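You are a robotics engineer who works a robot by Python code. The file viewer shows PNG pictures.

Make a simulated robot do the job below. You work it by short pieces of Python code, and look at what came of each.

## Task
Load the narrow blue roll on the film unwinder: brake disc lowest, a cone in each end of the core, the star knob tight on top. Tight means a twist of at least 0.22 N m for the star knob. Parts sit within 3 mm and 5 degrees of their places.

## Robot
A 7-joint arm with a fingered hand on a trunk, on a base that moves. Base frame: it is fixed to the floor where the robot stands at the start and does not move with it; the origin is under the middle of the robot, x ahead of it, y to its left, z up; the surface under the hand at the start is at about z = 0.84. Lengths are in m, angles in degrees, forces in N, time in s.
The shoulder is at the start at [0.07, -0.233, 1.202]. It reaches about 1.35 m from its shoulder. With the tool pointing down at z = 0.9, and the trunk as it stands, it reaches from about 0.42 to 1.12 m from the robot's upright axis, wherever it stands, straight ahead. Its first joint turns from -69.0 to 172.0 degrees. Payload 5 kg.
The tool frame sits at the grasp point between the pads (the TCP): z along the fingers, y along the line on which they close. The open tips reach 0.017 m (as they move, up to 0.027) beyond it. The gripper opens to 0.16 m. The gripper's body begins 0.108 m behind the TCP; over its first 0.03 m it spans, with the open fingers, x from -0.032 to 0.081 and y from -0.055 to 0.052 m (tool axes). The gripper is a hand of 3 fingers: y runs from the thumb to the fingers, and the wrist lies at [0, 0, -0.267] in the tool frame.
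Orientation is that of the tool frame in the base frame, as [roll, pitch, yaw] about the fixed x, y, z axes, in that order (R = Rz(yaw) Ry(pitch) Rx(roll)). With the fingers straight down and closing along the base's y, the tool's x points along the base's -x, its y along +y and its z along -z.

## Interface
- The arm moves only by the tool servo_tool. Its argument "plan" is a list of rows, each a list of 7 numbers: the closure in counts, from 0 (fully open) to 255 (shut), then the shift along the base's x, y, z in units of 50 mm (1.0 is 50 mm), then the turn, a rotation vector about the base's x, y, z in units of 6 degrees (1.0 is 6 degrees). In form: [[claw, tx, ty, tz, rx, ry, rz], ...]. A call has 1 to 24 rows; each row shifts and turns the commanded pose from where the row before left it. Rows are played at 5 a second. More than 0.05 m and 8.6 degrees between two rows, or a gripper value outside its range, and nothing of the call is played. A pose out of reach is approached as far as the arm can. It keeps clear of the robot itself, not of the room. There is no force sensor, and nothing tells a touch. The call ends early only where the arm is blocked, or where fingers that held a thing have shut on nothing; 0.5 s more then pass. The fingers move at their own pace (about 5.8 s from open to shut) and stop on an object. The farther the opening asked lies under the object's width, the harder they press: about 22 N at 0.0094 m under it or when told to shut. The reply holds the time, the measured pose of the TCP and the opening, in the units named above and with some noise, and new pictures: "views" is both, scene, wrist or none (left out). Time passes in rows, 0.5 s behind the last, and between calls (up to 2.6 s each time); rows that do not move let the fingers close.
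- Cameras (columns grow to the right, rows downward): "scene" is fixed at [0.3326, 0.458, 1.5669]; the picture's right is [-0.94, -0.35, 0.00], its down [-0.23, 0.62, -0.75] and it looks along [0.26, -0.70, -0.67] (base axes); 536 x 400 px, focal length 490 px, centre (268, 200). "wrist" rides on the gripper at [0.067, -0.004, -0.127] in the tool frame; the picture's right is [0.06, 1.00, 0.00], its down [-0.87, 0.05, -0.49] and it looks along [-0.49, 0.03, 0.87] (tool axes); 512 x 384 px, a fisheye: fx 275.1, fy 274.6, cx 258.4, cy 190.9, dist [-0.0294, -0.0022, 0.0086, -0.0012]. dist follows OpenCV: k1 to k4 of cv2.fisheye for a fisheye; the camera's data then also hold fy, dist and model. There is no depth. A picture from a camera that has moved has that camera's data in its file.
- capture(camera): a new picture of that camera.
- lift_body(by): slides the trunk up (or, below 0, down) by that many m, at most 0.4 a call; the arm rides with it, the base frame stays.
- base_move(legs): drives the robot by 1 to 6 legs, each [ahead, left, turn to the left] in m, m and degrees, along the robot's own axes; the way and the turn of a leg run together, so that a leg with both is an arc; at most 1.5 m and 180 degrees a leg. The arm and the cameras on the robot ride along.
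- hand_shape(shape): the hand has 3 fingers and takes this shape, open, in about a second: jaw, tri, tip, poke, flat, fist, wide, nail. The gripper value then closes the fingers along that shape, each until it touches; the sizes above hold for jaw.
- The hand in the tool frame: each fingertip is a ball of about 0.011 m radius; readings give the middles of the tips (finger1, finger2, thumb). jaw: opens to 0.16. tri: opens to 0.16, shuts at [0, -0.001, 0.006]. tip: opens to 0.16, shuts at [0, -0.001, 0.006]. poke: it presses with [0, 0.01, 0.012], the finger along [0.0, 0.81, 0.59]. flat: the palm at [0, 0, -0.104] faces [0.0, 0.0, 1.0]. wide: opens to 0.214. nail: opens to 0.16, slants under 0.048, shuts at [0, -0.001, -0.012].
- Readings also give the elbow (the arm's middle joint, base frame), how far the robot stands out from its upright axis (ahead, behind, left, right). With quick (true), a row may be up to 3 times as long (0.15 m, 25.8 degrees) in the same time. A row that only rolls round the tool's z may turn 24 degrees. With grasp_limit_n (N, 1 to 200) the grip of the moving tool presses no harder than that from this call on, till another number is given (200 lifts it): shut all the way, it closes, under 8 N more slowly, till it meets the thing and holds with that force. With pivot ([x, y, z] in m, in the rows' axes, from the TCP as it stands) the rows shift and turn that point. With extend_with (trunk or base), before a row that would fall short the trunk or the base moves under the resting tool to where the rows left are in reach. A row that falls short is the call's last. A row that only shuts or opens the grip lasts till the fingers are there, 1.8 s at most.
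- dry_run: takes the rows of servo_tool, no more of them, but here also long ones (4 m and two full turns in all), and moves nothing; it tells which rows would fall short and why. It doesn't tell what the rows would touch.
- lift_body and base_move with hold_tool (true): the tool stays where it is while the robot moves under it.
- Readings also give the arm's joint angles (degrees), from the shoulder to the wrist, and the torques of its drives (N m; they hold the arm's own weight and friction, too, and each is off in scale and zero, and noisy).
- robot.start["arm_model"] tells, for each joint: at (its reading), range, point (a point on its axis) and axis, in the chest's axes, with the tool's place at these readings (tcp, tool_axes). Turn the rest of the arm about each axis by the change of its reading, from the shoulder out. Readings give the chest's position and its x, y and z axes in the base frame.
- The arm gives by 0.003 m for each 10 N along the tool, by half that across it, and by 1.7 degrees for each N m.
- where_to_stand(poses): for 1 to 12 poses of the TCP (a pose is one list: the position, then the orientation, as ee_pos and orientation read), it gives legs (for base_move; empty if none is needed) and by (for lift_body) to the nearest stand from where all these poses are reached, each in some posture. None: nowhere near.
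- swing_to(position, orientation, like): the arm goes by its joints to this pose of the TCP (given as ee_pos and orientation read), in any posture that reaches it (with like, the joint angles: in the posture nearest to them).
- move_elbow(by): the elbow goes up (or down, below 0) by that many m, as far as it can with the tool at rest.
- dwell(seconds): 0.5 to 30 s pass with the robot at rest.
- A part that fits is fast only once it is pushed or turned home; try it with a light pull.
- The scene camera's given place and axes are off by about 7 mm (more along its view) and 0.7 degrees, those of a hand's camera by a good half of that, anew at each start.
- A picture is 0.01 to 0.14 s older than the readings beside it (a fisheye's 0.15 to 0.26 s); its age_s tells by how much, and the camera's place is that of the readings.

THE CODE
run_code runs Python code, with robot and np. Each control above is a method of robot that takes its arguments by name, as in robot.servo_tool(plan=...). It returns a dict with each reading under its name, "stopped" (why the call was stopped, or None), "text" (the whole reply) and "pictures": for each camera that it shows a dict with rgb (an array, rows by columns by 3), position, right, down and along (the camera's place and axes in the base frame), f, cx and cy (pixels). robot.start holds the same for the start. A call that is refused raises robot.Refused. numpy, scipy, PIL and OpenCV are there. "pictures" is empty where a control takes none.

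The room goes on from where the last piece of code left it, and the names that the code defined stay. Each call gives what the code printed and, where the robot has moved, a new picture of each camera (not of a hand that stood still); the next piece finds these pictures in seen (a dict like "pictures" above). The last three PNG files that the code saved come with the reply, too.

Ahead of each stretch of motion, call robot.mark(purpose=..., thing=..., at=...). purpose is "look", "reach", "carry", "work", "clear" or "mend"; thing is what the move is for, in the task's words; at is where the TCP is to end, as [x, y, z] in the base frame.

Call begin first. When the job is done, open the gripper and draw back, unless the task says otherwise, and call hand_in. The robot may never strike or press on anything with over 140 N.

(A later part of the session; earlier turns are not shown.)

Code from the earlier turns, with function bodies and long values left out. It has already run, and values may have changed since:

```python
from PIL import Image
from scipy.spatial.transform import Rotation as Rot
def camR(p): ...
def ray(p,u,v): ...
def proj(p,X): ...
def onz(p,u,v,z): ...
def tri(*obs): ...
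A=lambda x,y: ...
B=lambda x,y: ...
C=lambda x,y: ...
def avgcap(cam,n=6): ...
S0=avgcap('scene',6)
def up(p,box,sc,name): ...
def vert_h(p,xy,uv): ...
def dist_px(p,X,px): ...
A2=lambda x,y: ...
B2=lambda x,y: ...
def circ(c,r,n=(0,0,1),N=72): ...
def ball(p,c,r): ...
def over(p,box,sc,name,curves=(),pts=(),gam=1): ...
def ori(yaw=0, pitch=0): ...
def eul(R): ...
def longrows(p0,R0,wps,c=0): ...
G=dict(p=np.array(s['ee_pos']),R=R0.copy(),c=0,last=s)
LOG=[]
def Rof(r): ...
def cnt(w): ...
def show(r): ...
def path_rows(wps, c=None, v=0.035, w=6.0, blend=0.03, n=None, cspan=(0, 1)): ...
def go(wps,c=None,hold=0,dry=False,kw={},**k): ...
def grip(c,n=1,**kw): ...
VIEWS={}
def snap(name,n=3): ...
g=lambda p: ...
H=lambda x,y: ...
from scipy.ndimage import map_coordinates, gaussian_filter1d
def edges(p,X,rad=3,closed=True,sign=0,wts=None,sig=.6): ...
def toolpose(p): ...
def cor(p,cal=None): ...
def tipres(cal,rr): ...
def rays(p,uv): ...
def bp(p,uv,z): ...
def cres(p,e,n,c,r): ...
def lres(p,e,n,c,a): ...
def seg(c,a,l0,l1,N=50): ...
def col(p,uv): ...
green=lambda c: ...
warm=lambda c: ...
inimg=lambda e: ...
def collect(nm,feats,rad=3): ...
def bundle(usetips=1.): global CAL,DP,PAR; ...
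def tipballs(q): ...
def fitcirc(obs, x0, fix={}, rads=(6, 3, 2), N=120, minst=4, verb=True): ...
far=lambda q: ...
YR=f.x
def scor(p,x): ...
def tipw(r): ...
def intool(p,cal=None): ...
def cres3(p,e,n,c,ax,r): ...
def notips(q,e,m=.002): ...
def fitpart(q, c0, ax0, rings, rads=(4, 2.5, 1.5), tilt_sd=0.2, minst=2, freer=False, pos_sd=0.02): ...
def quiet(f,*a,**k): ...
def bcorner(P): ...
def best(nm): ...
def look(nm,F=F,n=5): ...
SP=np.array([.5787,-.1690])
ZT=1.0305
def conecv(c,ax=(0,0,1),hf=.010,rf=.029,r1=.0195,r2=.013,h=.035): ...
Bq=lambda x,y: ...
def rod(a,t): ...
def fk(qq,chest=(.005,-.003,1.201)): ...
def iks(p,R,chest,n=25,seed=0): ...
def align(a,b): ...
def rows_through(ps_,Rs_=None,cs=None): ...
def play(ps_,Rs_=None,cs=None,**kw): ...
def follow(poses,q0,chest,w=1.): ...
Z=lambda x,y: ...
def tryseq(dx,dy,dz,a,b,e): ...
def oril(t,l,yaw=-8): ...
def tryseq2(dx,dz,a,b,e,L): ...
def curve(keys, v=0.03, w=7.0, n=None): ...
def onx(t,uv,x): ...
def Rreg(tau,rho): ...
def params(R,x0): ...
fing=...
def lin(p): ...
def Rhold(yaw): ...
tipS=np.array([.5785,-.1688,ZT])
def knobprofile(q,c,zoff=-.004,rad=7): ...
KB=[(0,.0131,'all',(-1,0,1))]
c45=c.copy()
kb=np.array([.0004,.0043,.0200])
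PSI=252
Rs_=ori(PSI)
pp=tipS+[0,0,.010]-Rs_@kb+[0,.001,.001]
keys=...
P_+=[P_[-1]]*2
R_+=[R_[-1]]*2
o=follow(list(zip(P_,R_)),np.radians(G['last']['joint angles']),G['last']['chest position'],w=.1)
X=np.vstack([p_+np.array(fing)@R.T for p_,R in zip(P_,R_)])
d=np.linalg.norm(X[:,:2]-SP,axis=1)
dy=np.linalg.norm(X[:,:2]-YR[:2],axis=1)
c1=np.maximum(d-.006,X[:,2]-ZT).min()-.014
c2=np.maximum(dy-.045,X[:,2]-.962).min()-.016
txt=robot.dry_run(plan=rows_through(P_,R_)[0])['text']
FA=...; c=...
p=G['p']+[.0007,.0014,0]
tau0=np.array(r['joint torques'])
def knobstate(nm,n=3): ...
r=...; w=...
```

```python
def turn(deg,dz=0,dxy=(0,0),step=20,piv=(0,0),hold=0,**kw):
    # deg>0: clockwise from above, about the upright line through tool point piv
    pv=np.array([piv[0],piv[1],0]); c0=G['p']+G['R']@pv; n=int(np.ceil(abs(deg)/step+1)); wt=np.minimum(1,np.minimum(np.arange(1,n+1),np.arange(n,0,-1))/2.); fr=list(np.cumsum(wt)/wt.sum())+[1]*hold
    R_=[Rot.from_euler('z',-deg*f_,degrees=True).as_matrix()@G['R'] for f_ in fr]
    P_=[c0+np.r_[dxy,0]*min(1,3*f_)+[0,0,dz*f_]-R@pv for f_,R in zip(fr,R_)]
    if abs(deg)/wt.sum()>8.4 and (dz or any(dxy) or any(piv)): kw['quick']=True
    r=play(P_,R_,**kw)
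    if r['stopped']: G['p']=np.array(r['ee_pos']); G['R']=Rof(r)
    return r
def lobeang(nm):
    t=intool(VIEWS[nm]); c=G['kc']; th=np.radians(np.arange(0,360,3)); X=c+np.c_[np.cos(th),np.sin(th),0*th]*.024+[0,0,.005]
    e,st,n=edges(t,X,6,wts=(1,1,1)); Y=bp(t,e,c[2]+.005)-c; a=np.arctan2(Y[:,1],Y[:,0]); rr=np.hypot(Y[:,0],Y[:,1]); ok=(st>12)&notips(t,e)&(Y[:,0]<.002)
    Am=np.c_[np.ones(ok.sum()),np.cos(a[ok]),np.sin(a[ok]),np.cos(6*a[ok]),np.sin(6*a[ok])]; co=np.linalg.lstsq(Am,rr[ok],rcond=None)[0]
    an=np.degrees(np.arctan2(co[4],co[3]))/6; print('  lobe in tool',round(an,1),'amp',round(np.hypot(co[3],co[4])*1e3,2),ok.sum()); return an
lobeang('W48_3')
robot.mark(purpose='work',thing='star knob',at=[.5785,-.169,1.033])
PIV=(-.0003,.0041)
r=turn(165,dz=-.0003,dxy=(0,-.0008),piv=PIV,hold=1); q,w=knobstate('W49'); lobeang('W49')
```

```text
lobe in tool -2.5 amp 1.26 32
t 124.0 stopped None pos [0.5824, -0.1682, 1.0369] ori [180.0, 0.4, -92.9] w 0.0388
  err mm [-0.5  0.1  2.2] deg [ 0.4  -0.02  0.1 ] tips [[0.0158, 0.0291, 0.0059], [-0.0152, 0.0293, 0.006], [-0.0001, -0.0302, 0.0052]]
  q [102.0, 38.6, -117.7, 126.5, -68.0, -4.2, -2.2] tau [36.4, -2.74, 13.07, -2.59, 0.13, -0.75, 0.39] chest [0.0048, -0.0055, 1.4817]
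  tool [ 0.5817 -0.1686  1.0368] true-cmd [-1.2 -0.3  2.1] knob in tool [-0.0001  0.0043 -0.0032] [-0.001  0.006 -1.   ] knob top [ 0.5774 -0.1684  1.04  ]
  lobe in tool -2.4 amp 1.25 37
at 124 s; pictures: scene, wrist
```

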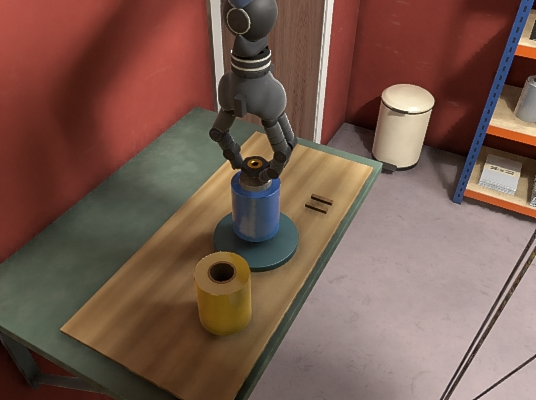

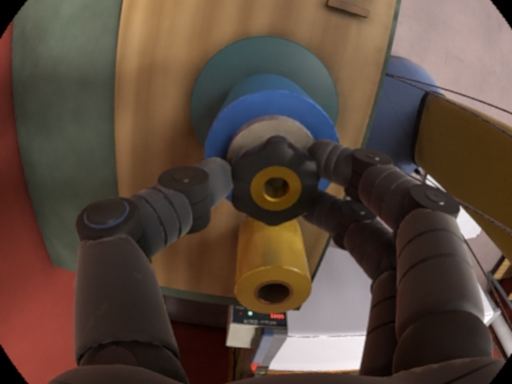

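```python
r=turn(165,dz=-.0008,dxy=(-.0003,0),piv=PIV,hold=1); q,w=knobstate('W50'); lobeang('W50')
print([l for l in r['text'].split('\n') if 'allow' in l])
ims=[over(VIEWS[n],(255,165,297,207),9,'t.png',gam=.55) for n in('W48_3','W49','W50')]; Image.fromarray(np.hstack(ims)).save('t.png')
```

```text
t 126.4 stopped None pos [0.5757, -0.1709, 1.0363] ori [179.9, 0.1, 102.1] w 0.0389
  err mm [ 1.3 -2.5  2.4] deg [-0.08 -0.12  0.1 ] tips [[0.0158, 0.0291, 0.0059], [-0.0152, 0.0293, 0.006], [-0.0001, -0.0302, 0.0052]]
  q [99.3, 39.4, -114.0, 127.4, -71.5, -5.5, 163.5] tau [34.42, -2.64, 12.17, -1.11, 0.64, -0.14, 0.41] chest [0.0054, -0.006, 1.4802]
  tool [ 0.5751 -0.1697  1.0359] true-cmd [ 0.6 -1.4  2. ] knob in tool [-0.      0.0041 -0.0032] [ 0.004  0.002 -1.   ] knob top [ 0.5791 -0.1689  1.039 ]
  lobe in tool -2.6 amp 1.22 36
["joints allow a turn about the tool's z of: [10.0, -340.0]"]
at 126 s; pictures: scene, wrist, t.png
```

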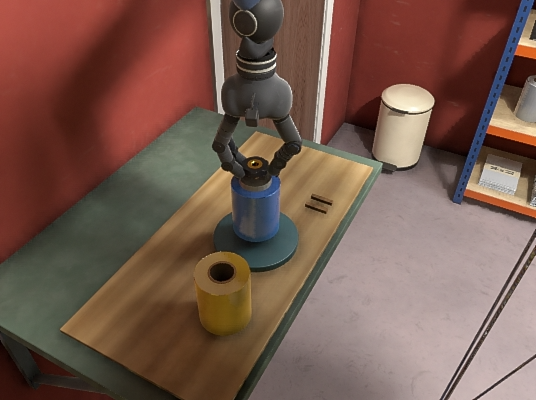

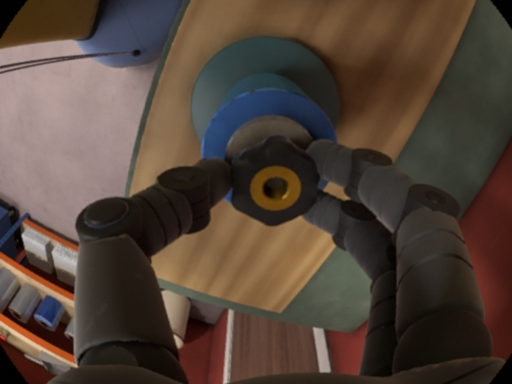

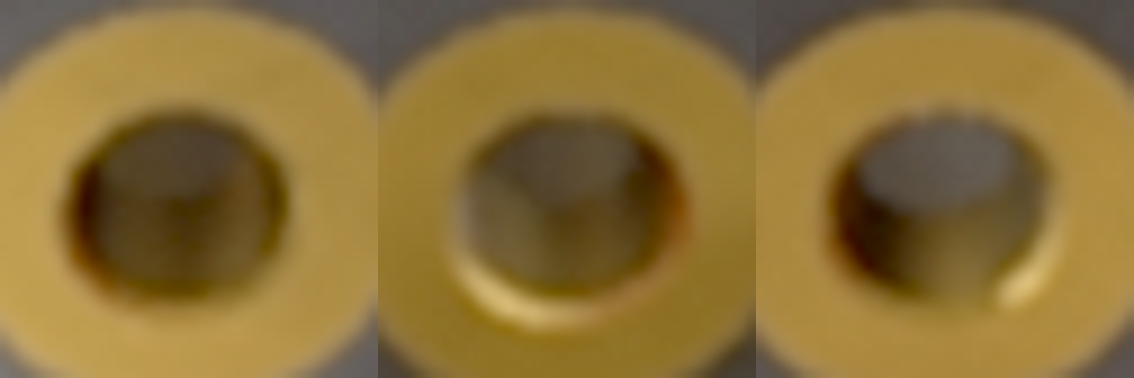

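```python
def rewind(deg,piv_old,piv_new,ztrue_above):
    # open, then wind back about the spindle; ends with the command at the given height
    pv0=np.r_[piv_old,0]; pv1=np.r_[piv_new,0]; c0=G['p']+G['R']@pv0; c1=np.r_[c0[:2],ztrue_above]; co=cnt(.059)
    r=grip(co,1)
    n=int(np.ceil(deg/23.5+1)); wt=np.minimum(1,np.minimum(np.arange(1,n+1),np.arange(n,0,-1))/2.); fr=([0] if np.linalg.norm(pv0-pv1)>.0015 else [])+list(np.cumsum(wt)/wt.sum())
    R_=[Rot.from_euler('z',deg*f_,degrees=True).as_matrix()@G['R'] for f_ in fr]
    r=play([c1-R@pv1 for R in R_],R_,quick=True)
    if r['stopped']: G['p']=np.array(r['ee_pos']); G['R']=Rof(r)
    return r
PIV2=(0,.001)
r=rewind(330,PIV,PIV2,1.0368); PIV=PIV2; G['kc']=np.array([0,.001,-.003])
q,w=knobstate('W51'); lobeang('W51')
r=grip(255,1,grasp_limit_n=22); q,w=knobstate('W52'); lobeang('W52')
```

```text
t 127.6 stopped None pos [0.5741, -0.1705, 1.0318] ori [-180.0, 0.0, 102.0] w 0.0595
  err mm [-0.3 -2.1 -2.1] deg [-0.  0. -0.] tips [[0.0145, 0.0402, 0.0056], [-0.0149, 0.0403, 0.0057], [0.0001, -0.0411, 0.0056]]
  q [99.0, 39.4, -114.1, 127.3, -71.3, -5.7, 163.5] tau [38.37, -3.22, 15.88, 0.11, 0.49, 0.14, 0.31] chest [0.0056, -0.0047, 1.4803]
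t 131.7 stopped None pos [0.5784, -0.1692, 1.037] ori [-179.9, 0.0, 72.0] w 0.0594
  err mm [ 0.9 -1.7  0.2] deg [0.03 0.1  0.  ] tips [[0.0145, 0.0402, 0.0056], [-0.0149, 0.0403, 0.0057], [0.0001, -0.0411, 0.0056]]
  q [108.5, 34.8, -127.0, 127.4, -60.5, -3.0, -165.1] tau [38.72, -4.35, 14.56, -0.37, 0.5, 0.1, 0.38] chest [0.0077, -0.0054, 1.4827]
  tool [ 0.5775 -0.1691  1.036 ] true-cmd [-0.  -1.6 -0.8] knob in tool [ 0.0006  0.001  -0.0031] [-0.001 -0.003 -1.   ] knob top [ 0.5787 -0.1689  1.0391]
  lobe in tool 29.2 amp 1.19 63
t 133.3 stopped None pos [0.5791, -0.169, 1.0358] ori [-179.9, -0.1, 72.0] w 0.0386
  err mm [ 1.6 -1.5 -1. ] deg [0.13 0.06 0.  ] tips [[0.0143, 0.0303, 0.0061], [-0.0155, 0.0307, 0.0061], [0.0003, -0.0293, 0.0037]]
  q [108.5, 34.8, -127.0, 127.5, -60.4, -3.2, -165.2] tau [39.54, -4.71, 15.25, -0.56, 0.44, 0.03, 0.32] chest [0.0076, -0.005, 1.4826]
  tool [ 0.5772 -0.1679  1.0354] true-cmd [-0.3 -0.4 -1.4] knob in tool [-0.0003  0.002  -0.0036] [ 0.  0. -1.] knob top [ 0.5791 -0.1688  1.039 ]
  lobe in tool 29.4 amp 1.28 35
at 133 s; pictures: scene, wrist
```

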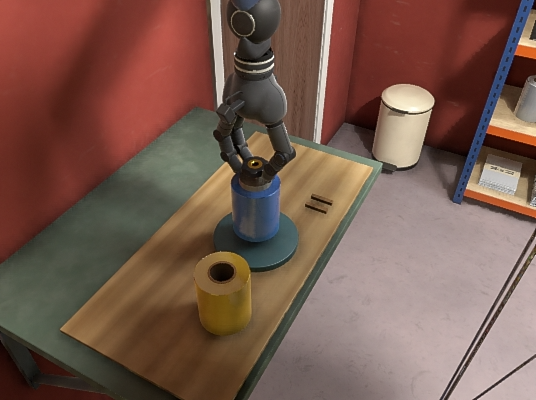

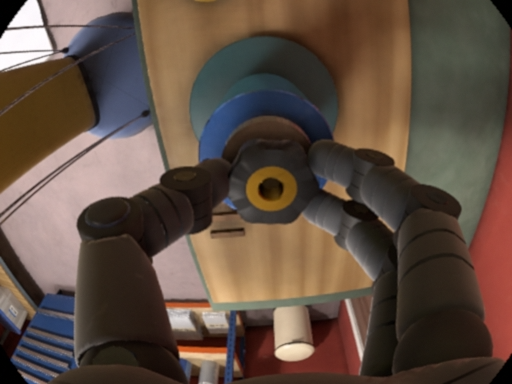

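```python
r=turn(330,dz=-.0028,piv=PIV,step=22,hold=1); q,w=knobstate('W53'); lobeang('W53')
ims=[over(VIEWS[n],(250,165,292,210),9,'t.png',gam=.55) for n in('W50','W52','W53')]; Image.fromarray(np.hstack(ims)).save('t.png')
```

```text
t 137.1 stopped None pos [0.5769, -0.1689, 1.0329] ori [-179.9, 0.1, 101.9] w 0.0386
  err mm [-0.6 -0.9 -1.1] deg [-0.12  0.08 -0.1 ] tips [[0.0143, 0.0303, 0.0061], [-0.0154, 0.0304, 0.006], [0.0003, -0.0293, 0.0037]]
  q [96.9, 39.8, -111.3, 126.7, -73.6, -5.8, 163.2] tau [37.66, -1.6, 15.07, -0.87, 0.46, -0.22, 0.33] chest [0.0049, -0.0061, 1.4814]
  tool [ 0.5775 -0.1691  1.0321] true-cmd [-0.1 -1.1 -1.9] knob in tool [-0.0001  0.0018 -0.004 ] [-0. -0. -1.] knob top [ 0.5793 -0.1689  1.0362]
  lobe in tool 27.3 amp 1.19 36
at 137 s; pictures: scene, wrist, t.png
```

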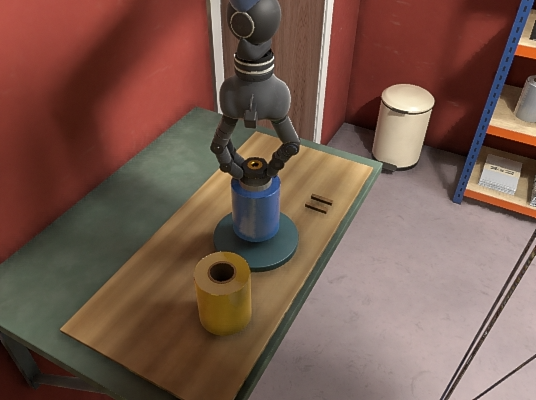

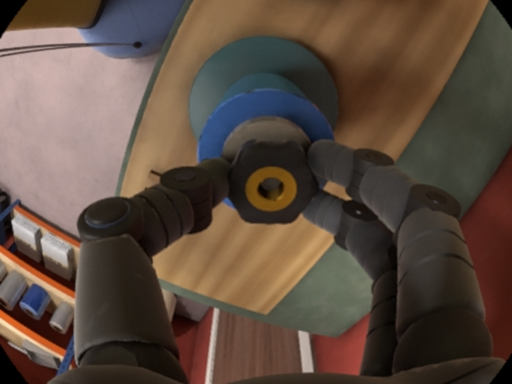

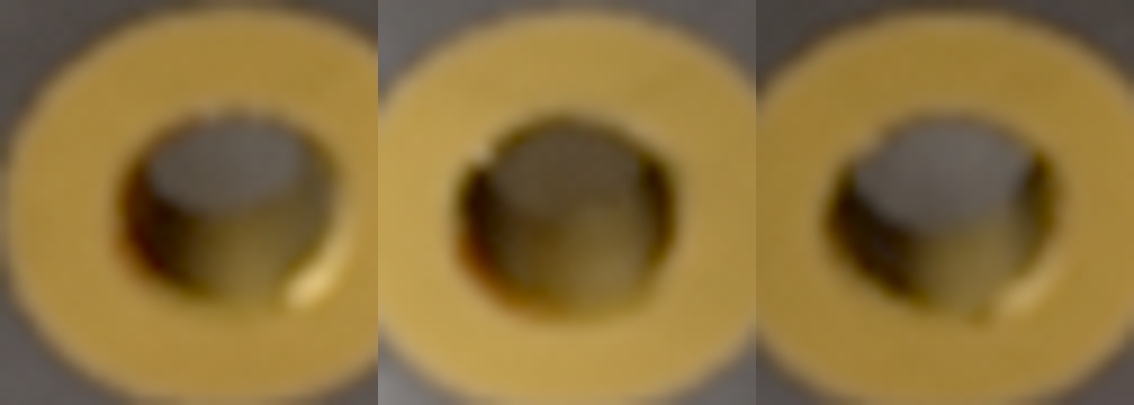

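```python
PIV2=(0,.0022)
r=rewind(330,PIV,PIV2,1.0358); PIV=PIV2; G['kc']=np.array([0,.0022,-.002])
q,w=knobstate('W54'); lobeang('W54')
r=grip(255,1,grasp_limit_n=22); q,w=knobstate('W55'); lobeang('W55')
base7=np.mean([l[0]['joint torques'][6] for l in LOG[-14:]]); print('base',base7,np.std([l[0]['joint torques'][6] for l in LOG[-14:]]))
r=turn(110,dz=-.0009,piv=PIV,step=20); q,w=knobstate('W56'); lobeang('W56'); tot=110
while r['joint torques'][6]-base7<.14 and tot<320 and not r['stopped']:
    r=turn(24,dz=-.0002,piv=PIV,step=8); tot+=24
print('total',tot); q,w=knobstate('W57'); lobeang('W57')
```

```text
t 138.4 stopped None pos [0.5784, -0.1688, 1.0327] ori [-180.0, 0.1, 102.2] w 0.0591
  err mm [ 0.9 -0.8 -1.3] deg [-0.1  -0.02  0.2 ] tips [[0.0152, 0.0399, 0.0064], [-0.015, 0.0404, 0.0055], [0.0005, -0.0417, 0.0058]]
  q [96.9, 39.9, -111.4, 126.7, -73.4, -6.0, 162.8] tau [38.57, -1.26, 16.03, 0.52, 0.52, 0.06, 0.3] chest [0.0067, -0.0061, 1.4817]
t 142.1 stopped None pos [0.5777, -0.1678, 1.0352] ori [-179.9, 0.0, 72.2] w 0.0591
  err mm [ 1.3 -0.7 -0.6] deg [0.03 0.1  0.2 ] tips [[0.0152, 0.0399, 0.0064], [-0.015, 0.0404, 0.0055], [0.0005, -0.0417, 0.0058]]
  q [108.0, 35.1, -126.4, 127.4, -60.8, -3.3, -165.5] tau [39.12, -4.59, 15.01, -0.57, 0.36, 0.08, 0.3] chest [0.0068, -0.0062, 1.4817]
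  tool [ 0.5764 -0.1689  1.0339] true-cmd [ 0.  -1.7 -1.9] knob in tool [-0.      0.0022 -0.0031] [ 0.    -0.009 -1.   ] knob top [ 0.5785 -0.1696  1.0371]
  lobe in tool -3.1 amp 1.32 60
t 143.8 stopped None pos [0.5759, -0.1669, 1.0335] ori [-179.7, 0.0, 71.9] w 0.0398
  err mm [-0.5  0.2 -2.3] deg [ 0.09  0.29 -0.1 ] tips [[0.0153, 0.0282, 0.0059], [-0.0153, 0.0272, 0.0056], [0.0003, -0.0311, 0.0038]]
  q [107.9, 35.1, -126.4, 127.5, -60.8, -3.4, -165.2] tau [41.1, -2.53, 15.85, -1.06, 0.22, -0.19, 0.38] chest [0.0068, -0.0059, 1.4816]
  tool [ 0.5757 -0.1679  1.0334] true-cmd [-0.7 -0.8 -2.4] knob in tool [-0.0001  0.0032 -0.0043] [-0.    -0.001 -1.   ] knob top [ 0.5788 -0.1691  1.0377]
  lobe in tool -3.7 amp 1.21 31
base 0.34285714285714286 0.04216101303821059
t 145.7 stopped None pos [0.5815, -0.1674, 1.0319] ori [179.9, 0.0, -38.1] w 0.0396
  err mm [ 1.7 -1.3 -3. ] deg [-0.08  0.06 -0.1 ] tips [[0.0153, 0.0282, 0.0059], [-0.0153, 0.0272, 0.0056], [0.0003, -0.0311, 0.0038]]
  q [103.7, 37.0, -120.8, 126.8, -65.7, -4.4, -56.2] tau [39.6, -2.56, 13.56, -0.64, -0.78, 0.01, 0.33] chest [0.0061, -0.0053, 1.4821]
  tool [ 0.5799 -0.1658  1.033 ] true-cmd [ 0.   0.3 -1.9] knob in tool [-0.      0.0029 -0.0051] [-0.011 -0.005 -1.   ] knob top [ 0.5781 -0.1681  1.0381]
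  lobe in tool -3.5 amp 1.48 24
t 146.9 stopped None pos [0.5813, -0.1682, 1.0325] ori [180.0, 0.0, -62.1] w 0.0392
  err mm [ 0.9 -1.4 -2.2] deg [-0.   0.  -0.1] tips [[0.0153, 0.0282, 0.0059], [-0.0153, 0.0272, 0.0056], [0.0003, -0.0311, 0.0038]]
  q [103.5, 37.3, -120.3, 126.7, -66.2, -4.3, -32.2] tau [39.9, -2.59, 14.7, -0.4, -0.86, 0.12, 0.33] chest [0.0051, -0.0058, 1.4803]
t 148.1 stopped None pos [0.582, -0.1688, 1.0336] ori [179.8, 0.2, -85.9] w 0.0391
  err mm [ 1.3 -1.1 -0.9] deg [0.19 0.21 0.1 ] tips [[0.0153, 0.0282, 0.0059], [-0.0153, 0.0272, 0.0056], [0.0003, -0.0311, 0.0038]]
  q [102.1, 38.3, -118.3, 126.6, -67.5, -4.5, -9.0] tau [39.35, -1.79, 15.34, 0.52, -0.51, 0.31, 0.31] chest [0.0054, -0.0061, 1.4803]
t 149.2 stopped None pos [0.5817, -0.1698, 1.0324] ori [179.9, 0.2, -109.9] w 0.0391
  err mm [ 1.1 -1.2 -1.9] deg [0.22 0.03 0.1 ] tips [[0.0153, 0.0282, 0.0059], [-0.0153, 0.0272, 0.0056], [0.0003, -0.0311, 0.0038]]
  q [101.7, 38.5, -117.8, 126.6, -68.1, -4.6, 14.9] tau [38.78, -1.87, 14.61, -0.14, -0.48, 0.29, 0.29] chest [0.0051, -0.0061, 1.4807]
t 150.7 stopped None pos [0.581, -0.1714, 1.0318] ori [179.9, -0.1, -134.1] w 0.0389
  err mm [ 0.9 -2.1 -2.3] deg [-0.    0.14 -0.1 ] tips [[0.0153, 0.0282, 0.0059], [-0.0144, 0.0271, 0.0049], [0.0003, -0.0311, 0.0038]]
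  q [100.9, 38.8, -116.7, 126.7, -69.1, -4.9, 39.1] tau [40.33, -3.26, 16.13, 1.56, 0.87, 0.59, 0.33] chest [0.0068, -0.0047, 1.4818]
t 151.9 stopped None pos [0.5803, -0.172, 1.0326] ori [179.9, -0.1, -158.0] w 0.0389
  err mm [ 1.  -2.2 -1.3] deg [ 0.06  0.13 -0.  ] tips [[0.0153, 0.0282, 0.0059], [-0.0157, 0.0282, 0.0047], [0.0003, -0.0311, 0.0038]]
  q [100.1, 39.0, -115.7, 126.7, -70.1, -5.1, 63.1] tau [39.7, -3.77, 18.19, -0.29, 1.53, 0.02, 0.22] chest [0.0068, -0.0047, 1.4817]
t 153.3 stopped None pos [0.5787, -0.171, 1.0319] ori [-179.9, 0.1, 178.1] w 0.0389
  err mm [ 0.3 -1.  -1.8] deg [-0.1 -0.1  0.1] tips [[0.0153, 0.0282, 0.0059], [-0.0157, 0.0282, 0.0047], [0.0003, -0.0311, 0.0038]]
  q [99.2, 39.2, -114.6, 126.9, -71.0, -5.7, 87.2] tau [40.08, -2.69, 17.53, 1.41, 1.59, 0.47, 0.38] chest [0.006, -0.0061, 1.4828]
t 154.6 stopped None pos [0.5774, -0.1698, 1.0325] ori [-179.9, 0.1, 154.1] w 0.0389
  err mm [-0.1 -0.  -1. ] deg [-0.13 -0.05  0.1 ] tips [[0.0153, 0.0282, 0.0059], [-0.0157, 0.0282, 0.0047], [0.0003, -0.0311, 0.0038]]
  q [98.5, 39.5, -113.7, 127.0, -71.7, -5.9, 111.1] tau [38.5, -3.74, 17.62, -0.43, 1.89, 0.17, 0.4] chest [0.006, -0.0057, 1.4829]
t 155.8 stopped None pos [0.5763, -0.1703, 1.0329] ori [-179.9, 0.1, 129.8] w 0.0386
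  err mm [-0.5 -1.1 -0.4] deg [-0.14  0.01 -0.2 ] tips [[0.0153, 0.0282, 0.0059], [-0.0157, 0.0282, 0.0047], [0.0003, -0.0311, 0.0038]]
  q [97.7, 39.7, -112.7, 127.0, -72.5, -6.0, 135.3] tau [38.84, -2.67, 16.91, 1.72, 1.13, 0.72, 0.27] chest [0.0074, -0.006, 1.4834]
t 157.0 stopped None pos [0.5766, -0.1699, 1.0313] ori [-179.9, 0.2, 106.3] w 0.0386
  err mm [ 0.2 -1.5 -1.8] deg [-0.22  0.04  0.3 ] tips [[0.0153, 0.0282, 0.0059], [-0.0157, 0.0282, 0.0047], [0.0001, -0.0318, 0.005]]
  q [97.0, 39.8, -111.7, 126.9, -73.3, -6.0, 159.0] tau [38.49, -3.29, 17.46, 0.25, 1.98, -0.07, 0.38] chest [0.0068, -0.0064, 1.4812]
total 326
  tool [ 0.5762 -0.1693  1.0324] true-cmd [-0.1 -0.9 -0.7] knob in tool [-0.0003  0.0033 -0.0041] [ 0.004  0.002 -1.   ] knob top [ 0.5795 -0.1686  1.0364]
  lobe in tool -4.1 amp 1.27 38
at 157 s; pictures: scene, wrist
```

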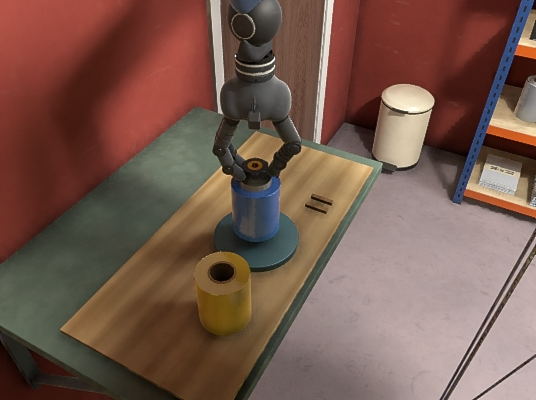

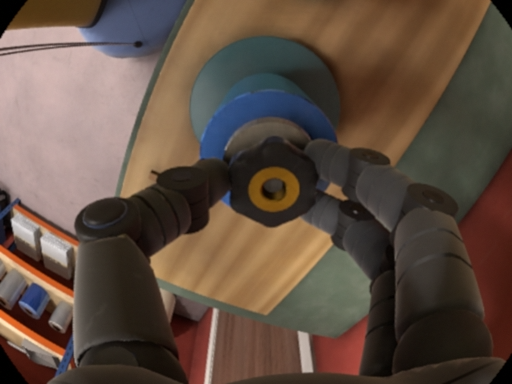

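```python
ims=[]
for nm in('W48_3','W49','W50','W52','W53','W55','W56','W57'):
    t=intool(VIEWS[nm]); c,ax,cv,e=quiet(fitpart,t,[0,.003,-.003],[0,0,-1],KB,rads=(6,3,1.5),pos_sd=.005,tilt_sd=.01); qq=best(nm)
    uv=proj(t,c)[0]; zz=vert_h(qq,[.5786,-.1689],uv)[2]
    dd=np.arange(.002,.014,.0001); prof=0
    for a_ in np.radians([-25,-12,0,12,25]):
        X=c+np.c_[-.005*np.cos(a_)+0*dd,.005*np.sin(a_)+0*dd,dd]; prof=prof+col(t,proj(t,X))/5
    g_=gaussian_filter1d(prof[:,2],5,order=1); print(nm,'z on axis',round(zz,4),'depth of spindle top',round(dd[np.argmax(g_[8:-8])+8]*1e3,1),round(g_.max()*10,1))
    u,v=np.round(uv).astype(int); ims.append(np.array(over(t,(u-15,v-15,u+15,v+15),9,'t.png',[circ(c+[0,0,.005],.005,N=16)],gam=.5)))
Image.fromarray(np.vstack([np.hstack(ims[:4]),np.hstack(ims[4:])])).save('t.png')
S57=avgcap('scene',5); over(S57,(228,145,286,200),15,'c.png',gam=.6)
```

```text
W48_3 z on axis 1.0404 depth of spindle top 11.5 2.7
W49 z on axis 1.0413 depth of spindle top 10.9 1.5
W50 z on axis 1.0393 depth of spindle top 10.0 5.9
W52 z on axis 1.0386 depth of spindle top 9.3 1.6
W53 z on axis 1.0364 depth of spindle top 8.4 5.4
W55 z on axis 1.0379 depth of spindle top 8.1 7.0
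W56 z on axis 1.0395 depth of spindle top 7.2 32.7
W57 z on axis 1.0367 depth of spindle top 6.6 10.2
at 157 s; pictures: t.png, c.png
```

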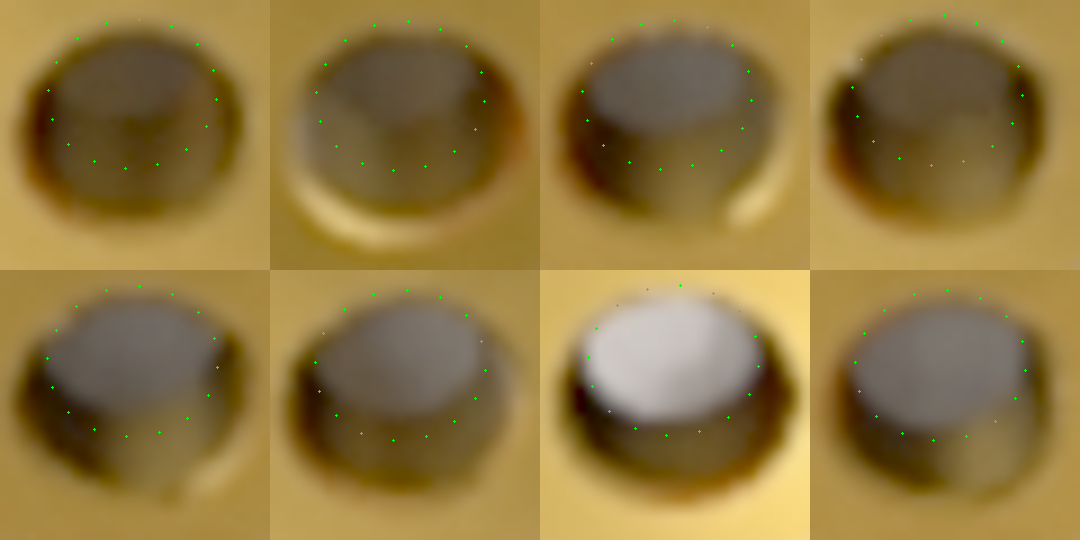

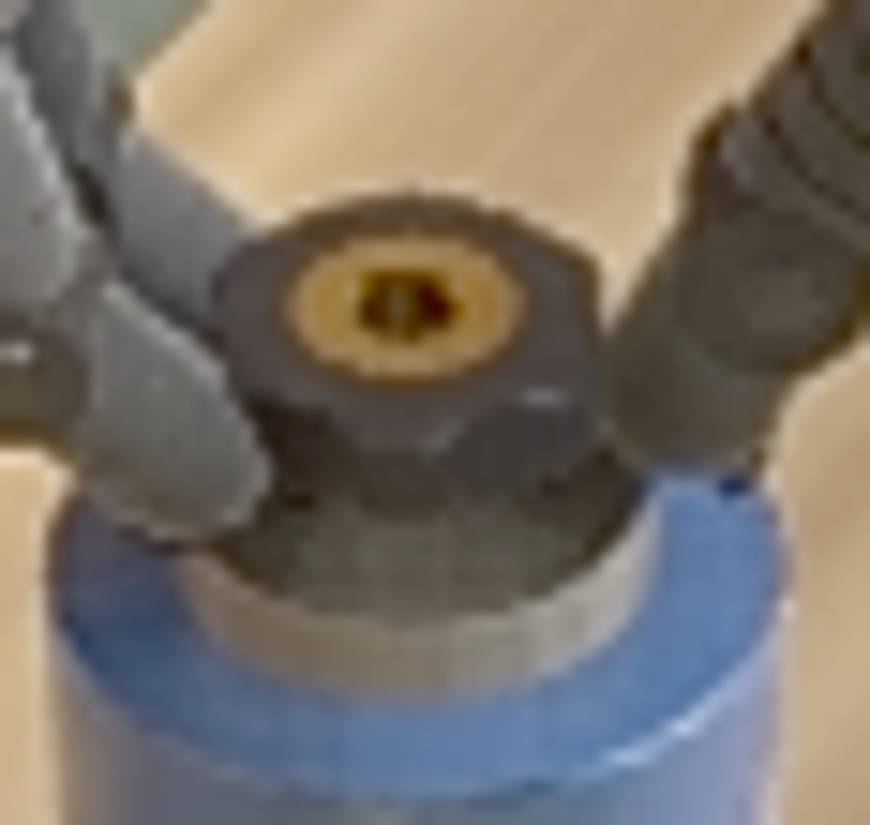

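```python
def depth(nm):
    t=intool(VIEWS[nm]); c=G['kc']; dd=np.arange(.0005,.012,.0001); prof=0
    for a_ in np.radians([-25,-12,0,12,25]):
        X=c+np.c_[-.005*np.cos(a_)+0*dd,.005*np.sin(a_)+0*dd,dd]; prof=prof+col(t,proj(t,X))/5
    g_=gaussian_filter1d(prof[:,2],5,order=1); d=dd[np.argmax(g_[8:-8])+8]; print('  depth',round(d*1e3,1)); return d
PIV2=(0,.0022)
r=rewind(326,PIV,PIV2,1.0362); PIV=PIV2; G['kc']=np.array([0,.0022,-.002])
r=grip(255,1,grasp_limit_n=18); q,w=knobstate('W58'); lobeang('W58'); depth('W58')
r=turn(170,dz=-.0008,piv=PIV,step=20); tot=170
while abs(r['joint torques'][6]-base7)<.14 and tot<320 and not r['stopped']:
    r=turn(40,dz=-.0002,piv=PIV,step=14); tot+=40
print('total',tot); q,w=knobstate('W59'); lobeang('W59'); depth('W59')
```

```text
t 158.8 stopped None pos [0.5765, -0.1694, 1.0316] ori [-180.0, 0.1, 106.4] w 0.0593
  err mm [ 0.1 -1.  -1.5] deg [-0.1  -0.03  0.4 ] tips [[0.0157, 0.0394, 0.0058], [-0.0151, 0.0398, 0.0062], [0.0001, -0.0406, 0.0048]]
  q [96.9, 39.9, -111.7, 126.9, -73.2, -6.1, 158.8] tau [39.02, -1.38, 16.09, 0.26, 0.54, 0.06, 0.29] chest [0.0064, -0.0065, 1.4811]
t 162.6 stopped None pos [0.5775, -0.1667, 1.0348] ori [-180.0, 0.0, 72.2] w 0.0593
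  err mm [ 1.1  0.4 -1.4] deg [0.  0.  0.2] tips [[0.0157, 0.0394, 0.0058], [-0.0151, 0.0398, 0.0062], [0.0001, -0.0406, 0.0048]]
  q [108.3, 34.8, -126.7, 127.6, -60.6, -3.4, -165.2] tau [39.13, -3.08, 14.53, -0.2, 0.32, 0.2, 0.37] chest [0.0065, -0.0061, 1.4812]
t 164.2 stopped None pos [0.5772, -0.1677, 1.0332] ori [-180.0, 0.1, 72.1] w 0.0388
  err mm [ 0.8 -0.6 -3. ] deg [-0.1   0.03  0.1 ] tips [[0.0145, 0.0302, 0.0055], [-0.0151, 0.0305, 0.0063], [0.0001, -0.0293, 0.0037]]
  q [108.2, 34.9, -126.8, 127.4, -60.6, -3.5, -165.0] tau [40.39, -3.9, 15.93, -0.3, 0.58, -0.01, 0.34] chest [0.0066, -0.0064, 1.4812]
  tool [ 0.5769 -0.1677  1.0338] true-cmd [ 0.5 -0.5 -2.4] knob in tool [-0.0003  0.0021 -0.0022] [-0.004  0.007 -1.   ] knob top [ 0.5788 -0.1686  1.036 ]
  lobe in tool 24.0 amp 1.27 36
  depth 6.5
t 166.6 stopped None pos [0.5832, -0.1685, 1.0337] ori [179.6, 0.1, -98.1] w 0.0389
  err mm [ 2.5 -0.4 -1.7] deg [ 0.16  0.38 -0.1 ] tips [[0.0145, 0.0302, 0.0055], [-0.0151, 0.0305, 0.0063], [0.0001, -0.0293, 0.0037]]
  q [101.6, 38.4, -117.6, 126.5, -68.2, -4.3, 3.1] tau [40.23, -2.48, 15.94, -1.77, -0.1, -0.44, 0.29] chest [0.006, -0.0062, 1.4811]
t 167.7 stopped None pos [0.5802, -0.1705, 1.0332] ori [179.5, 0.0, -138.0] w 0.0388
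  err mm [ 0.2 -1.1 -2. ] deg [ 0.37  0.33 -0.  ] tips [[0.0145, 0.0302, 0.0055], [-0.0151, 0.0305, 0.0063], [0.0001, -0.0293, 0.0037]]
  q [100.4, 39.1, -116.1, 126.6, -69.3, -4.7, 42.7] tau [40.18, -2.13, 16.09, -0.34, -0.74, 0.01, 0.39] chest [0.0069, -0.0048, 1.4822]
t 168.8 stopped None pos [0.5805, -0.1706, 1.0328] ori [180.0, 0.1, -178.1] w 0.0385
  err mm [ 1.9 -0.6 -2.2] deg [ 0.  -0.1 -0.1] tips [[0.0145, 0.0302, 0.0055], [-0.0151, 0.0305, 0.0063], [0.0001, -0.0293, 0.0037]]
  q [99.3, 39.4, -114.7, 126.8, -70.7, -5.6, 83.2] tau [40.78, -0.69, 15.18, -0.58, -0.56, -0.28, 0.35] chest [0.0066, -0.0038, 1.4835]
t 170.0 stopped None pos [0.5776, -0.1699, 1.0319] ori [179.7, 0.1, 142.1] w 0.0382
  err mm [ 0.5 -0.4 -2.9] deg [ 0.18 -0.26  0.1 ] tips [[0.0145, 0.0302, 0.0055], [-0.0147, 0.0294, 0.0063], [0.0001, -0.0293, 0.0037]]
  q [98.1, 39.9, -113.1, 127.0, -71.9, -5.9, 122.9] tau [39.28, -1.28, 16.85, 1.31, 0.32, 0.58, 0.41] chest [0.0056, -0.0056, 1.4817]
t 171.2 stopped None pos [0.5769, -0.1689, 1.0328] ori [179.8, -0.1, 102.0] w 0.0385
  err mm [ 0.6 -0.6 -1.8] deg [ 0.14 -0.17 -0.  ] tips [[0.0145, 0.0302, 0.0055], [-0.0147, 0.0294, 0.0063], [0.0001, -0.0293, 0.0037]]
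  q [97.9, 39.8, -113.0, 127.0, -72.1, -6.2, 163.1] tau [37.87, -1.92, 15.22, 0.92, 0.32, 0.65, 0.28] chest [0.0062, -0.0048, 1.4838]
total 330
  tool [ 0.5759 -0.1694  1.031 ] true-cmd [-0.5 -1.1 -3.6] knob in tool [ 0.0002  0.0025 -0.0025] [ 0.003  0.009 -1.   ] knob top [ 0.5783 -0.1687  1.0336]
  lobe in tool 20.3 amp 1.23 36
  depth 4.6
at 171 s; pictures: scene, wrist
```

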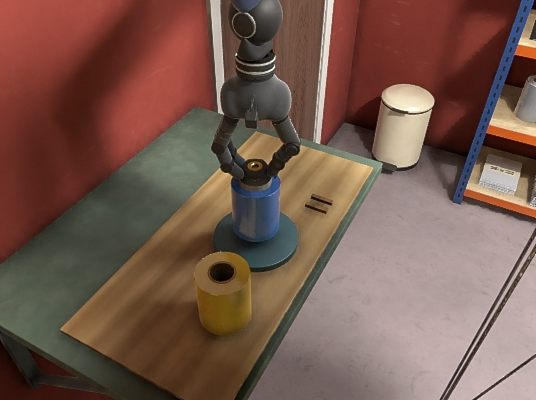

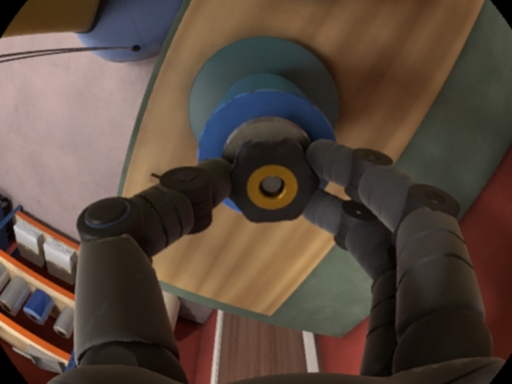

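```python
r=rewind(320,PIV,PIV,1.0358); G['kc']=np.array([0,.0022,-.001])
r=grip(255,1,grasp_limit_n=22); q,w=knobstate('W60'); lobeang('W60'); depth('W60'); tot=0
while abs(r['joint torques'][6]-base7)<.14 and tot<300 and not r['stopped'] or tot==0:
    r=turn(40,dz=-.0002,piv=PIV,step=14); tot+=40
print('total',tot); q,w=knobstate('W61'); lobeang('W61'); depth('W61')
```

```text
t 172.3 stopped None pos [0.5772, -0.169, 1.0331] ori [179.9, -0.1, 102.1] w 0.0593
  err mm [ 0.9 -0.7 -1.5] deg [ 0.12 -0.08  0.1 ] tips [[0.0151, 0.0398, 0.006], [-0.0145, 0.0396, 0.0064], [0.0002, -0.0409, 0.0041]]
  q [97.9, 39.7, -112.9, 127.0, -72.1, -6.0, 162.9] tau [39.24, -1.87, 16.53, 0.13, 0.41, 0.14, 0.31] chest [0.0062, -0.0052, 1.4837]
t 176.0 stopped None pos [0.5765, -0.1699, 1.0346] ori [-179.6, 0.2, 62.4] w 0.0597
  err mm [-0.1 -3.1 -1.2] deg [0.01 0.45 0.4 ] tips [[0.0151, 0.0398, 0.006], [-0.0145, 0.0396, 0.0064], [0.0002, -0.0409, 0.0041]]
  q [107.1, 35.6, -125.3, 127.3, -61.9, -3.4, -156.0] tau [39.83, -4.78, 15.34, -1.03, 0.39, 0.23, 0.33] chest [0.0057, -0.005, 1.4827]
t 177.9 stopped None pos [0.5774, -0.1668, 1.0352] ori [-179.9, 0.1, 62.2] w 0.037
  err mm [ 0.8 -0.  -0.6] deg [-0.04  0.14  0.2 ] tips [[0.0153, 0.0297, 0.0062], [-0.0149, 0.0296, 0.0059], [-0.0004, -0.0291, 0.0052]]
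  q [107.2, 35.6, -125.2, 127.4, -62.0, -3.5, -155.6] tau [38.81, -3.2, 14.53, -0.11, 0.02, 0.34, 0.32] chest [0.0069, -0.0054, 1.4823]
  tool [ 0.5763 -0.168   1.0348] true-cmd [-0.3 -1.2 -1. ] knob in tool [-0.0002  0.0027  0.0005] [ 0.004 -0.002 -1.   ] knob top [ 0.5785 -0.1694  1.0342]
  lobe in tool -20.2 amp 1.44 33
  depth 4.7
t 179.2 stopped None pos [0.5773, -0.1675, 1.0343] ori [-179.9, 0.1, 22.0] w 0.0373
  err mm [-0.4 -1.7 -1.3] deg [ 0.06  0.13 -0.  ] tips [[0.0148, 0.0294, 0.0059], [-0.0149, 0.0296, 0.0059], [0.0001, -0.0289, 0.0041]]
  q [105.3, 36.5, -122.7, 127.2, -64.0, -3.9, -115.9] tau [38.7, -2.73, 13.41, 0.26, -0.37, 0.43, 0.24] chest [0.0069, -0.0053, 1.4822]
t 180.5 stopped None pos [0.5794, -0.1676, 1.0341] ori [-179.9, 0.2, -17.9] w 0.037
  err mm [ 0.2 -1.9 -1.3] deg [0.16 0.16 0.1 ] tips [[0.0148, 0.0294, 0.0059], [-0.0149, 0.0296, 0.0059], [0.0009, -0.0294, 0.0048]]
  q [103.6, 37.4, -120.3, 126.9, -66.0, -4.1, -76.3] tau [39.01, -2.5, 13.23, 0.09, -0.08, 0.34, 0.35] chest [0.0064, -0.0048, 1.4812]
t 181.8 stopped None pos [0.5801, -0.1676, 1.0342] ori [179.8, 0.3, -57.9] w 0.0371
  err mm [-0.3 -1.  -1. ] deg [0.15 0.33 0.1 ] tips [[0.0148, 0.0294, 0.0059], [-0.0149, 0.0296, 0.0059], [0.001, -0.0287, 0.004]]
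  q [102.5, 37.9, -118.8, 126.7, -67.4, -4.2, -36.7] tau [39.73, -3.01, 14.55, -0.75, -0.36, -0.08, 0.34] chest [0.0062, -0.005, 1.4811]
t 183.1 stopped None pos [0.5811, -0.1691, 1.0344] ori [179.9, 0.0, -97.7] w 0.0372
  err mm [ 0.4 -1.  -0.6] deg [0.01 0.1  0.3 ] tips [[0.0148, 0.0294, 0.0059], [-0.0149, 0.0296, 0.0059], [0.001, -0.0287, 0.004]]
  q [101.2, 38.5, -117.1, 126.6, -68.8, -4.9, 2.9] tau [38.48, -2.5, 14.5, 0.06, -0.12, 0.39, 0.42] chest [0.0071, -0.0049, 1.4827]
t 184.3 stopped None pos [0.5786, -0.1714, 1.0334] ori [179.9, -0.1, -137.1] w 0.0365
  err mm [-1.4 -2.  -1.4] deg [0.01 0.14 0.9 ] tips [[0.0152, 0.0273, 0.006], [-0.015, 0.0295, 0.0061], [0.001, -0.0287, 0.004]]
  q [99.5, 39.3, -115.0, 126.7, -70.6, -5.2, 41.9] tau [40.03, -1.65, 16.59, -2.99, 0.52, -0.9, 0.81] chest [0.0054, -0.0052, 1.4817]
total 200
  tool [ 0.5793 -0.1708  1.0344] true-cmd [-0.7 -1.4 -0.4] knob in tool [-0.0022  0.0026 -0.0001] [ 0.004  0.007 -1.   ] knob top [ 0.5792 -0.1674  1.0344]
  lobe in tool -25.3 amp 1.25 36
  depth 3.8
at 184 s; pictures: scene, wrist
```

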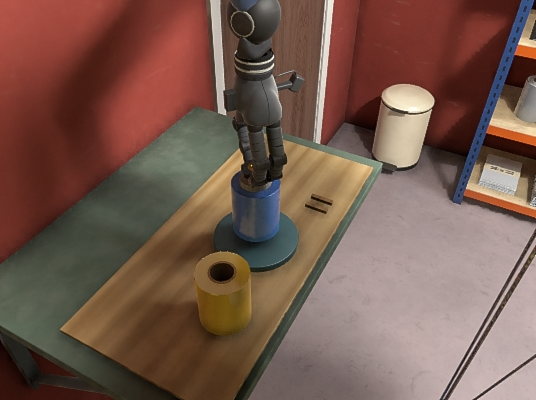

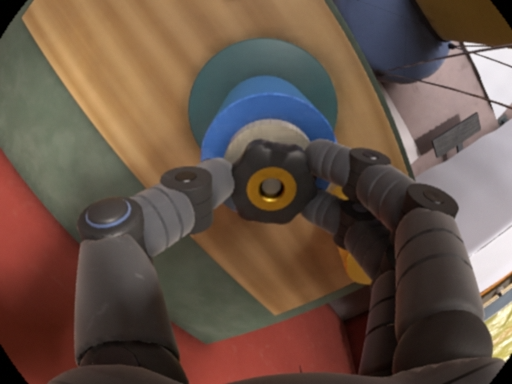

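```python
r=robot.dwell(seconds=1.0); show(r); q,w=knobstate('W62'); a62=lobeang('W62'); depth('W62')
if r['joint torques'][6]-base7>.32:
    robot.mark(purpose='clear',thing='star knob',at=[.58,-.17,1.15])
    r=grip(cnt(.07),1); q,w=knobstate('W63',5); a63=lobeang('W63'); depth('W63')
    for nm,a_ in(('W62',a62),('W63',a63)):
        v=best(nm)['TR']@[np.cos(np.radians(a_)),np.sin(np.radians(a_)),0]; print(nm,'lobe in world',np.degrees(np.arctan2(v[1],v[0]))%60)
    over(q,(180,70,360,250),5,'a.png',[circ([.5785,-.169,1.012],.02885),circ([.5785,-.169,.999],.0447)])
```

```text
t 185.3 stopped None pos [0.5786, -0.1714, 1.0334] ori [179.9, -0.1, -136.9] w 0.0365
  err mm [-1.4 -2.  -1.4] deg [0.01 0.14 1.1 ] tips [[0.0152, 0.0273, 0.006], [-0.015, 0.0295, 0.0061], [0.001, -0.0287, 0.004]]
  q [99.5, 39.3, -115.0, 126.6, -70.6, -5.1, 41.7] tau [40.1, -2.24, 16.53, -2.49, 0.48, -0.95, 0.84] chest [0.0054, -0.0052, 1.4817]
  tool [ 0.5789 -0.1713  1.0336] true-cmd [-1.1 -1.9 -1.2] knob in tool [-0.0023  0.0026  0.    ] [ 0.006  0.003 -1.   ] knob top [ 0.5788 -0.1678  1.0336]
  lobe in tool -25.5 amp 1.27 36
  depth 3.7
t 186.6 stopped None pos [0.5805, -0.171, 1.0331] ori [180.0, -0.1, -137.6] w 0.0703
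  err mm [ 0.5 -1.6 -1.7] deg [-0.07  0.07  0.4 ] tips [[0.0148, 0.0462, 0.0059], [-0.0152, 0.0462, 0.0058], [-0.0001, -0.0466, 0.0054]]
  q [99.5, 39.2, -115.0, 126.6, -70.7, -5.3, 42.5] tau [38.99, -3.07, 15.75, -0.52, 0.46, 0.24, 0.32] chest [0.0063, -0.0051, 1.4832]
  tool [ 0.5804 -0.1712  1.0333] true-cmd [ 0.5 -1.8 -1.5] knob in tool [-0.0011  0.0035 -0.0003] [ 0.005 -0.    -1.   ] knob top [ 0.5789 -0.168   1.0335]
  lobe in tool -25.9 amp 1.25 57
  depth 4.0
W62 lobe in world 8.566304402766875
W63 lobe in world 8.2672487641414
at 187 s; pictures: scene, wrist, a.png
```

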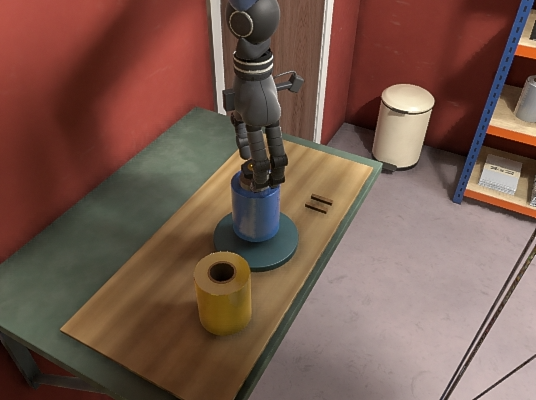

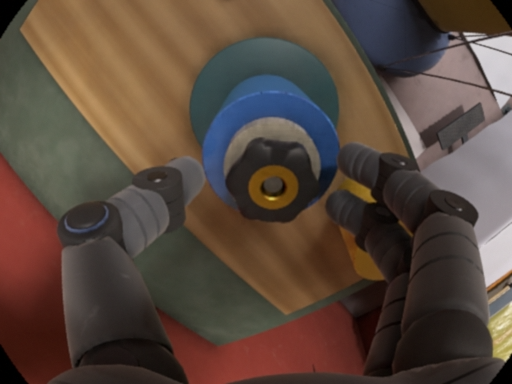

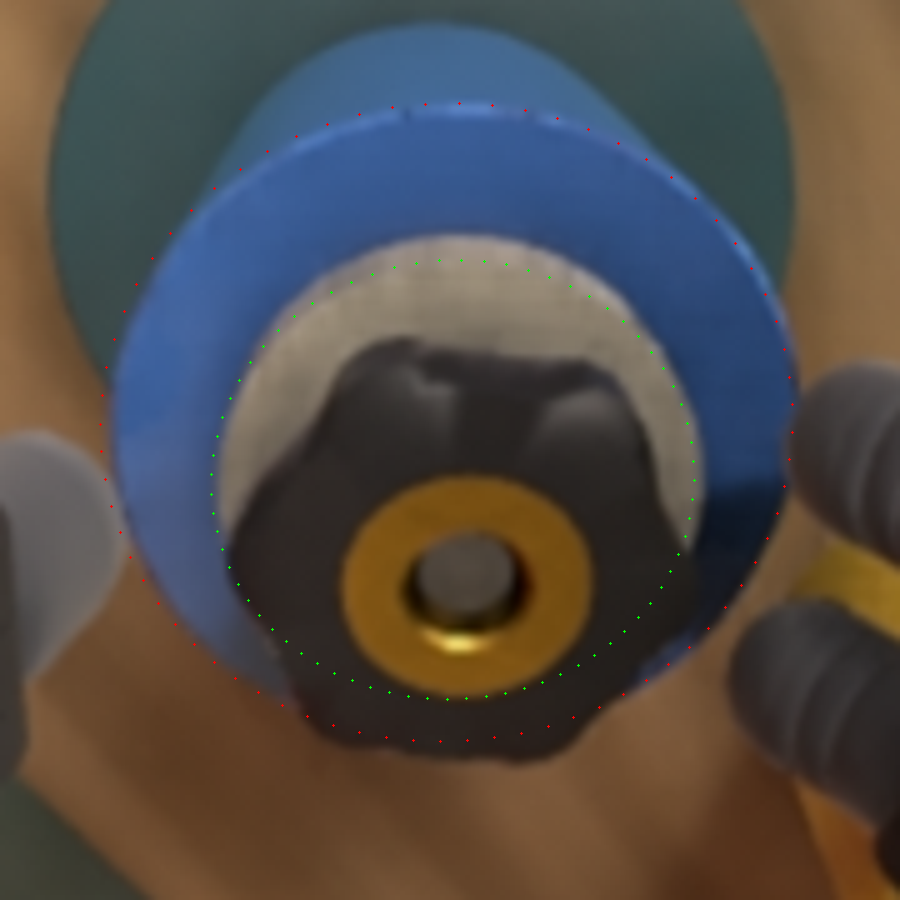

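```python
r=go([(G['p']+[0,0,.125],None)],c=cnt(.125),v=.022,hold=1)
q=look('W64',FA)
fitcirc([(q,None,(-1,0,1))],[.5786,-.169,1.034,.0131],fix={2:1.034},rads=(3,2),N=36)
fitcirc([(q,lambda X,e,n,c_:(X-c_)@q['TR'][:,0]<.02,(1,0,-1))],[.5786,-.169,.999,.0447],fix={2:.999},rads=(3,2))
S64=avgcap('scene',5)
a=over(S0,(150,125,350,375),3,'t.png'); b=over(S64,(150,125,350,375),3,'t.png'); Image.fromarray(np.hstack([a,b])).save('t.png')
over(S64,(210,145,302,275),7,'c.png',gam=.75)
```

```text
t 188.8 stopped None pos [0.58, -0.1705, 1.1587] ori [179.9, 0.1, -137.7] w 0.1232
  err mm [ 0.  -1.1 -1.1] deg [ 0.14 -0.01  0.3 ] tips [[0.0149, 0.0718, 0.0068], [-0.015, 0.0714, 0.007], [0.0002, -0.074, 0.0046]]
  q [114.4, 39.5, -115.7, 130.5, -70.8, 7.8, 45.8] tau [37.13, -6.31, 15.3, -3.92, 0.42, 0.26, 0.36] chest [0.0062, -0.0051, 1.4828]
un [ 0.5787 -0.1686  0.8617  0.0844] dp [-0.274   0.0182  1.0455 -0.0225 -0.399   0.0551] tool [ 0.5803 -0.1716  1.1584] true-cmd [ 0.3118 -2.1965 -1.3589]
circle [ 0.5789 -0.1684  1.034   0.0131] [(36, 0.01)]
circle [ 0.5776 -0.1683  0.999   0.0448] [(77, 0.1)]
at 189 s; pictures: scene, wrist, t.png, c.png
```

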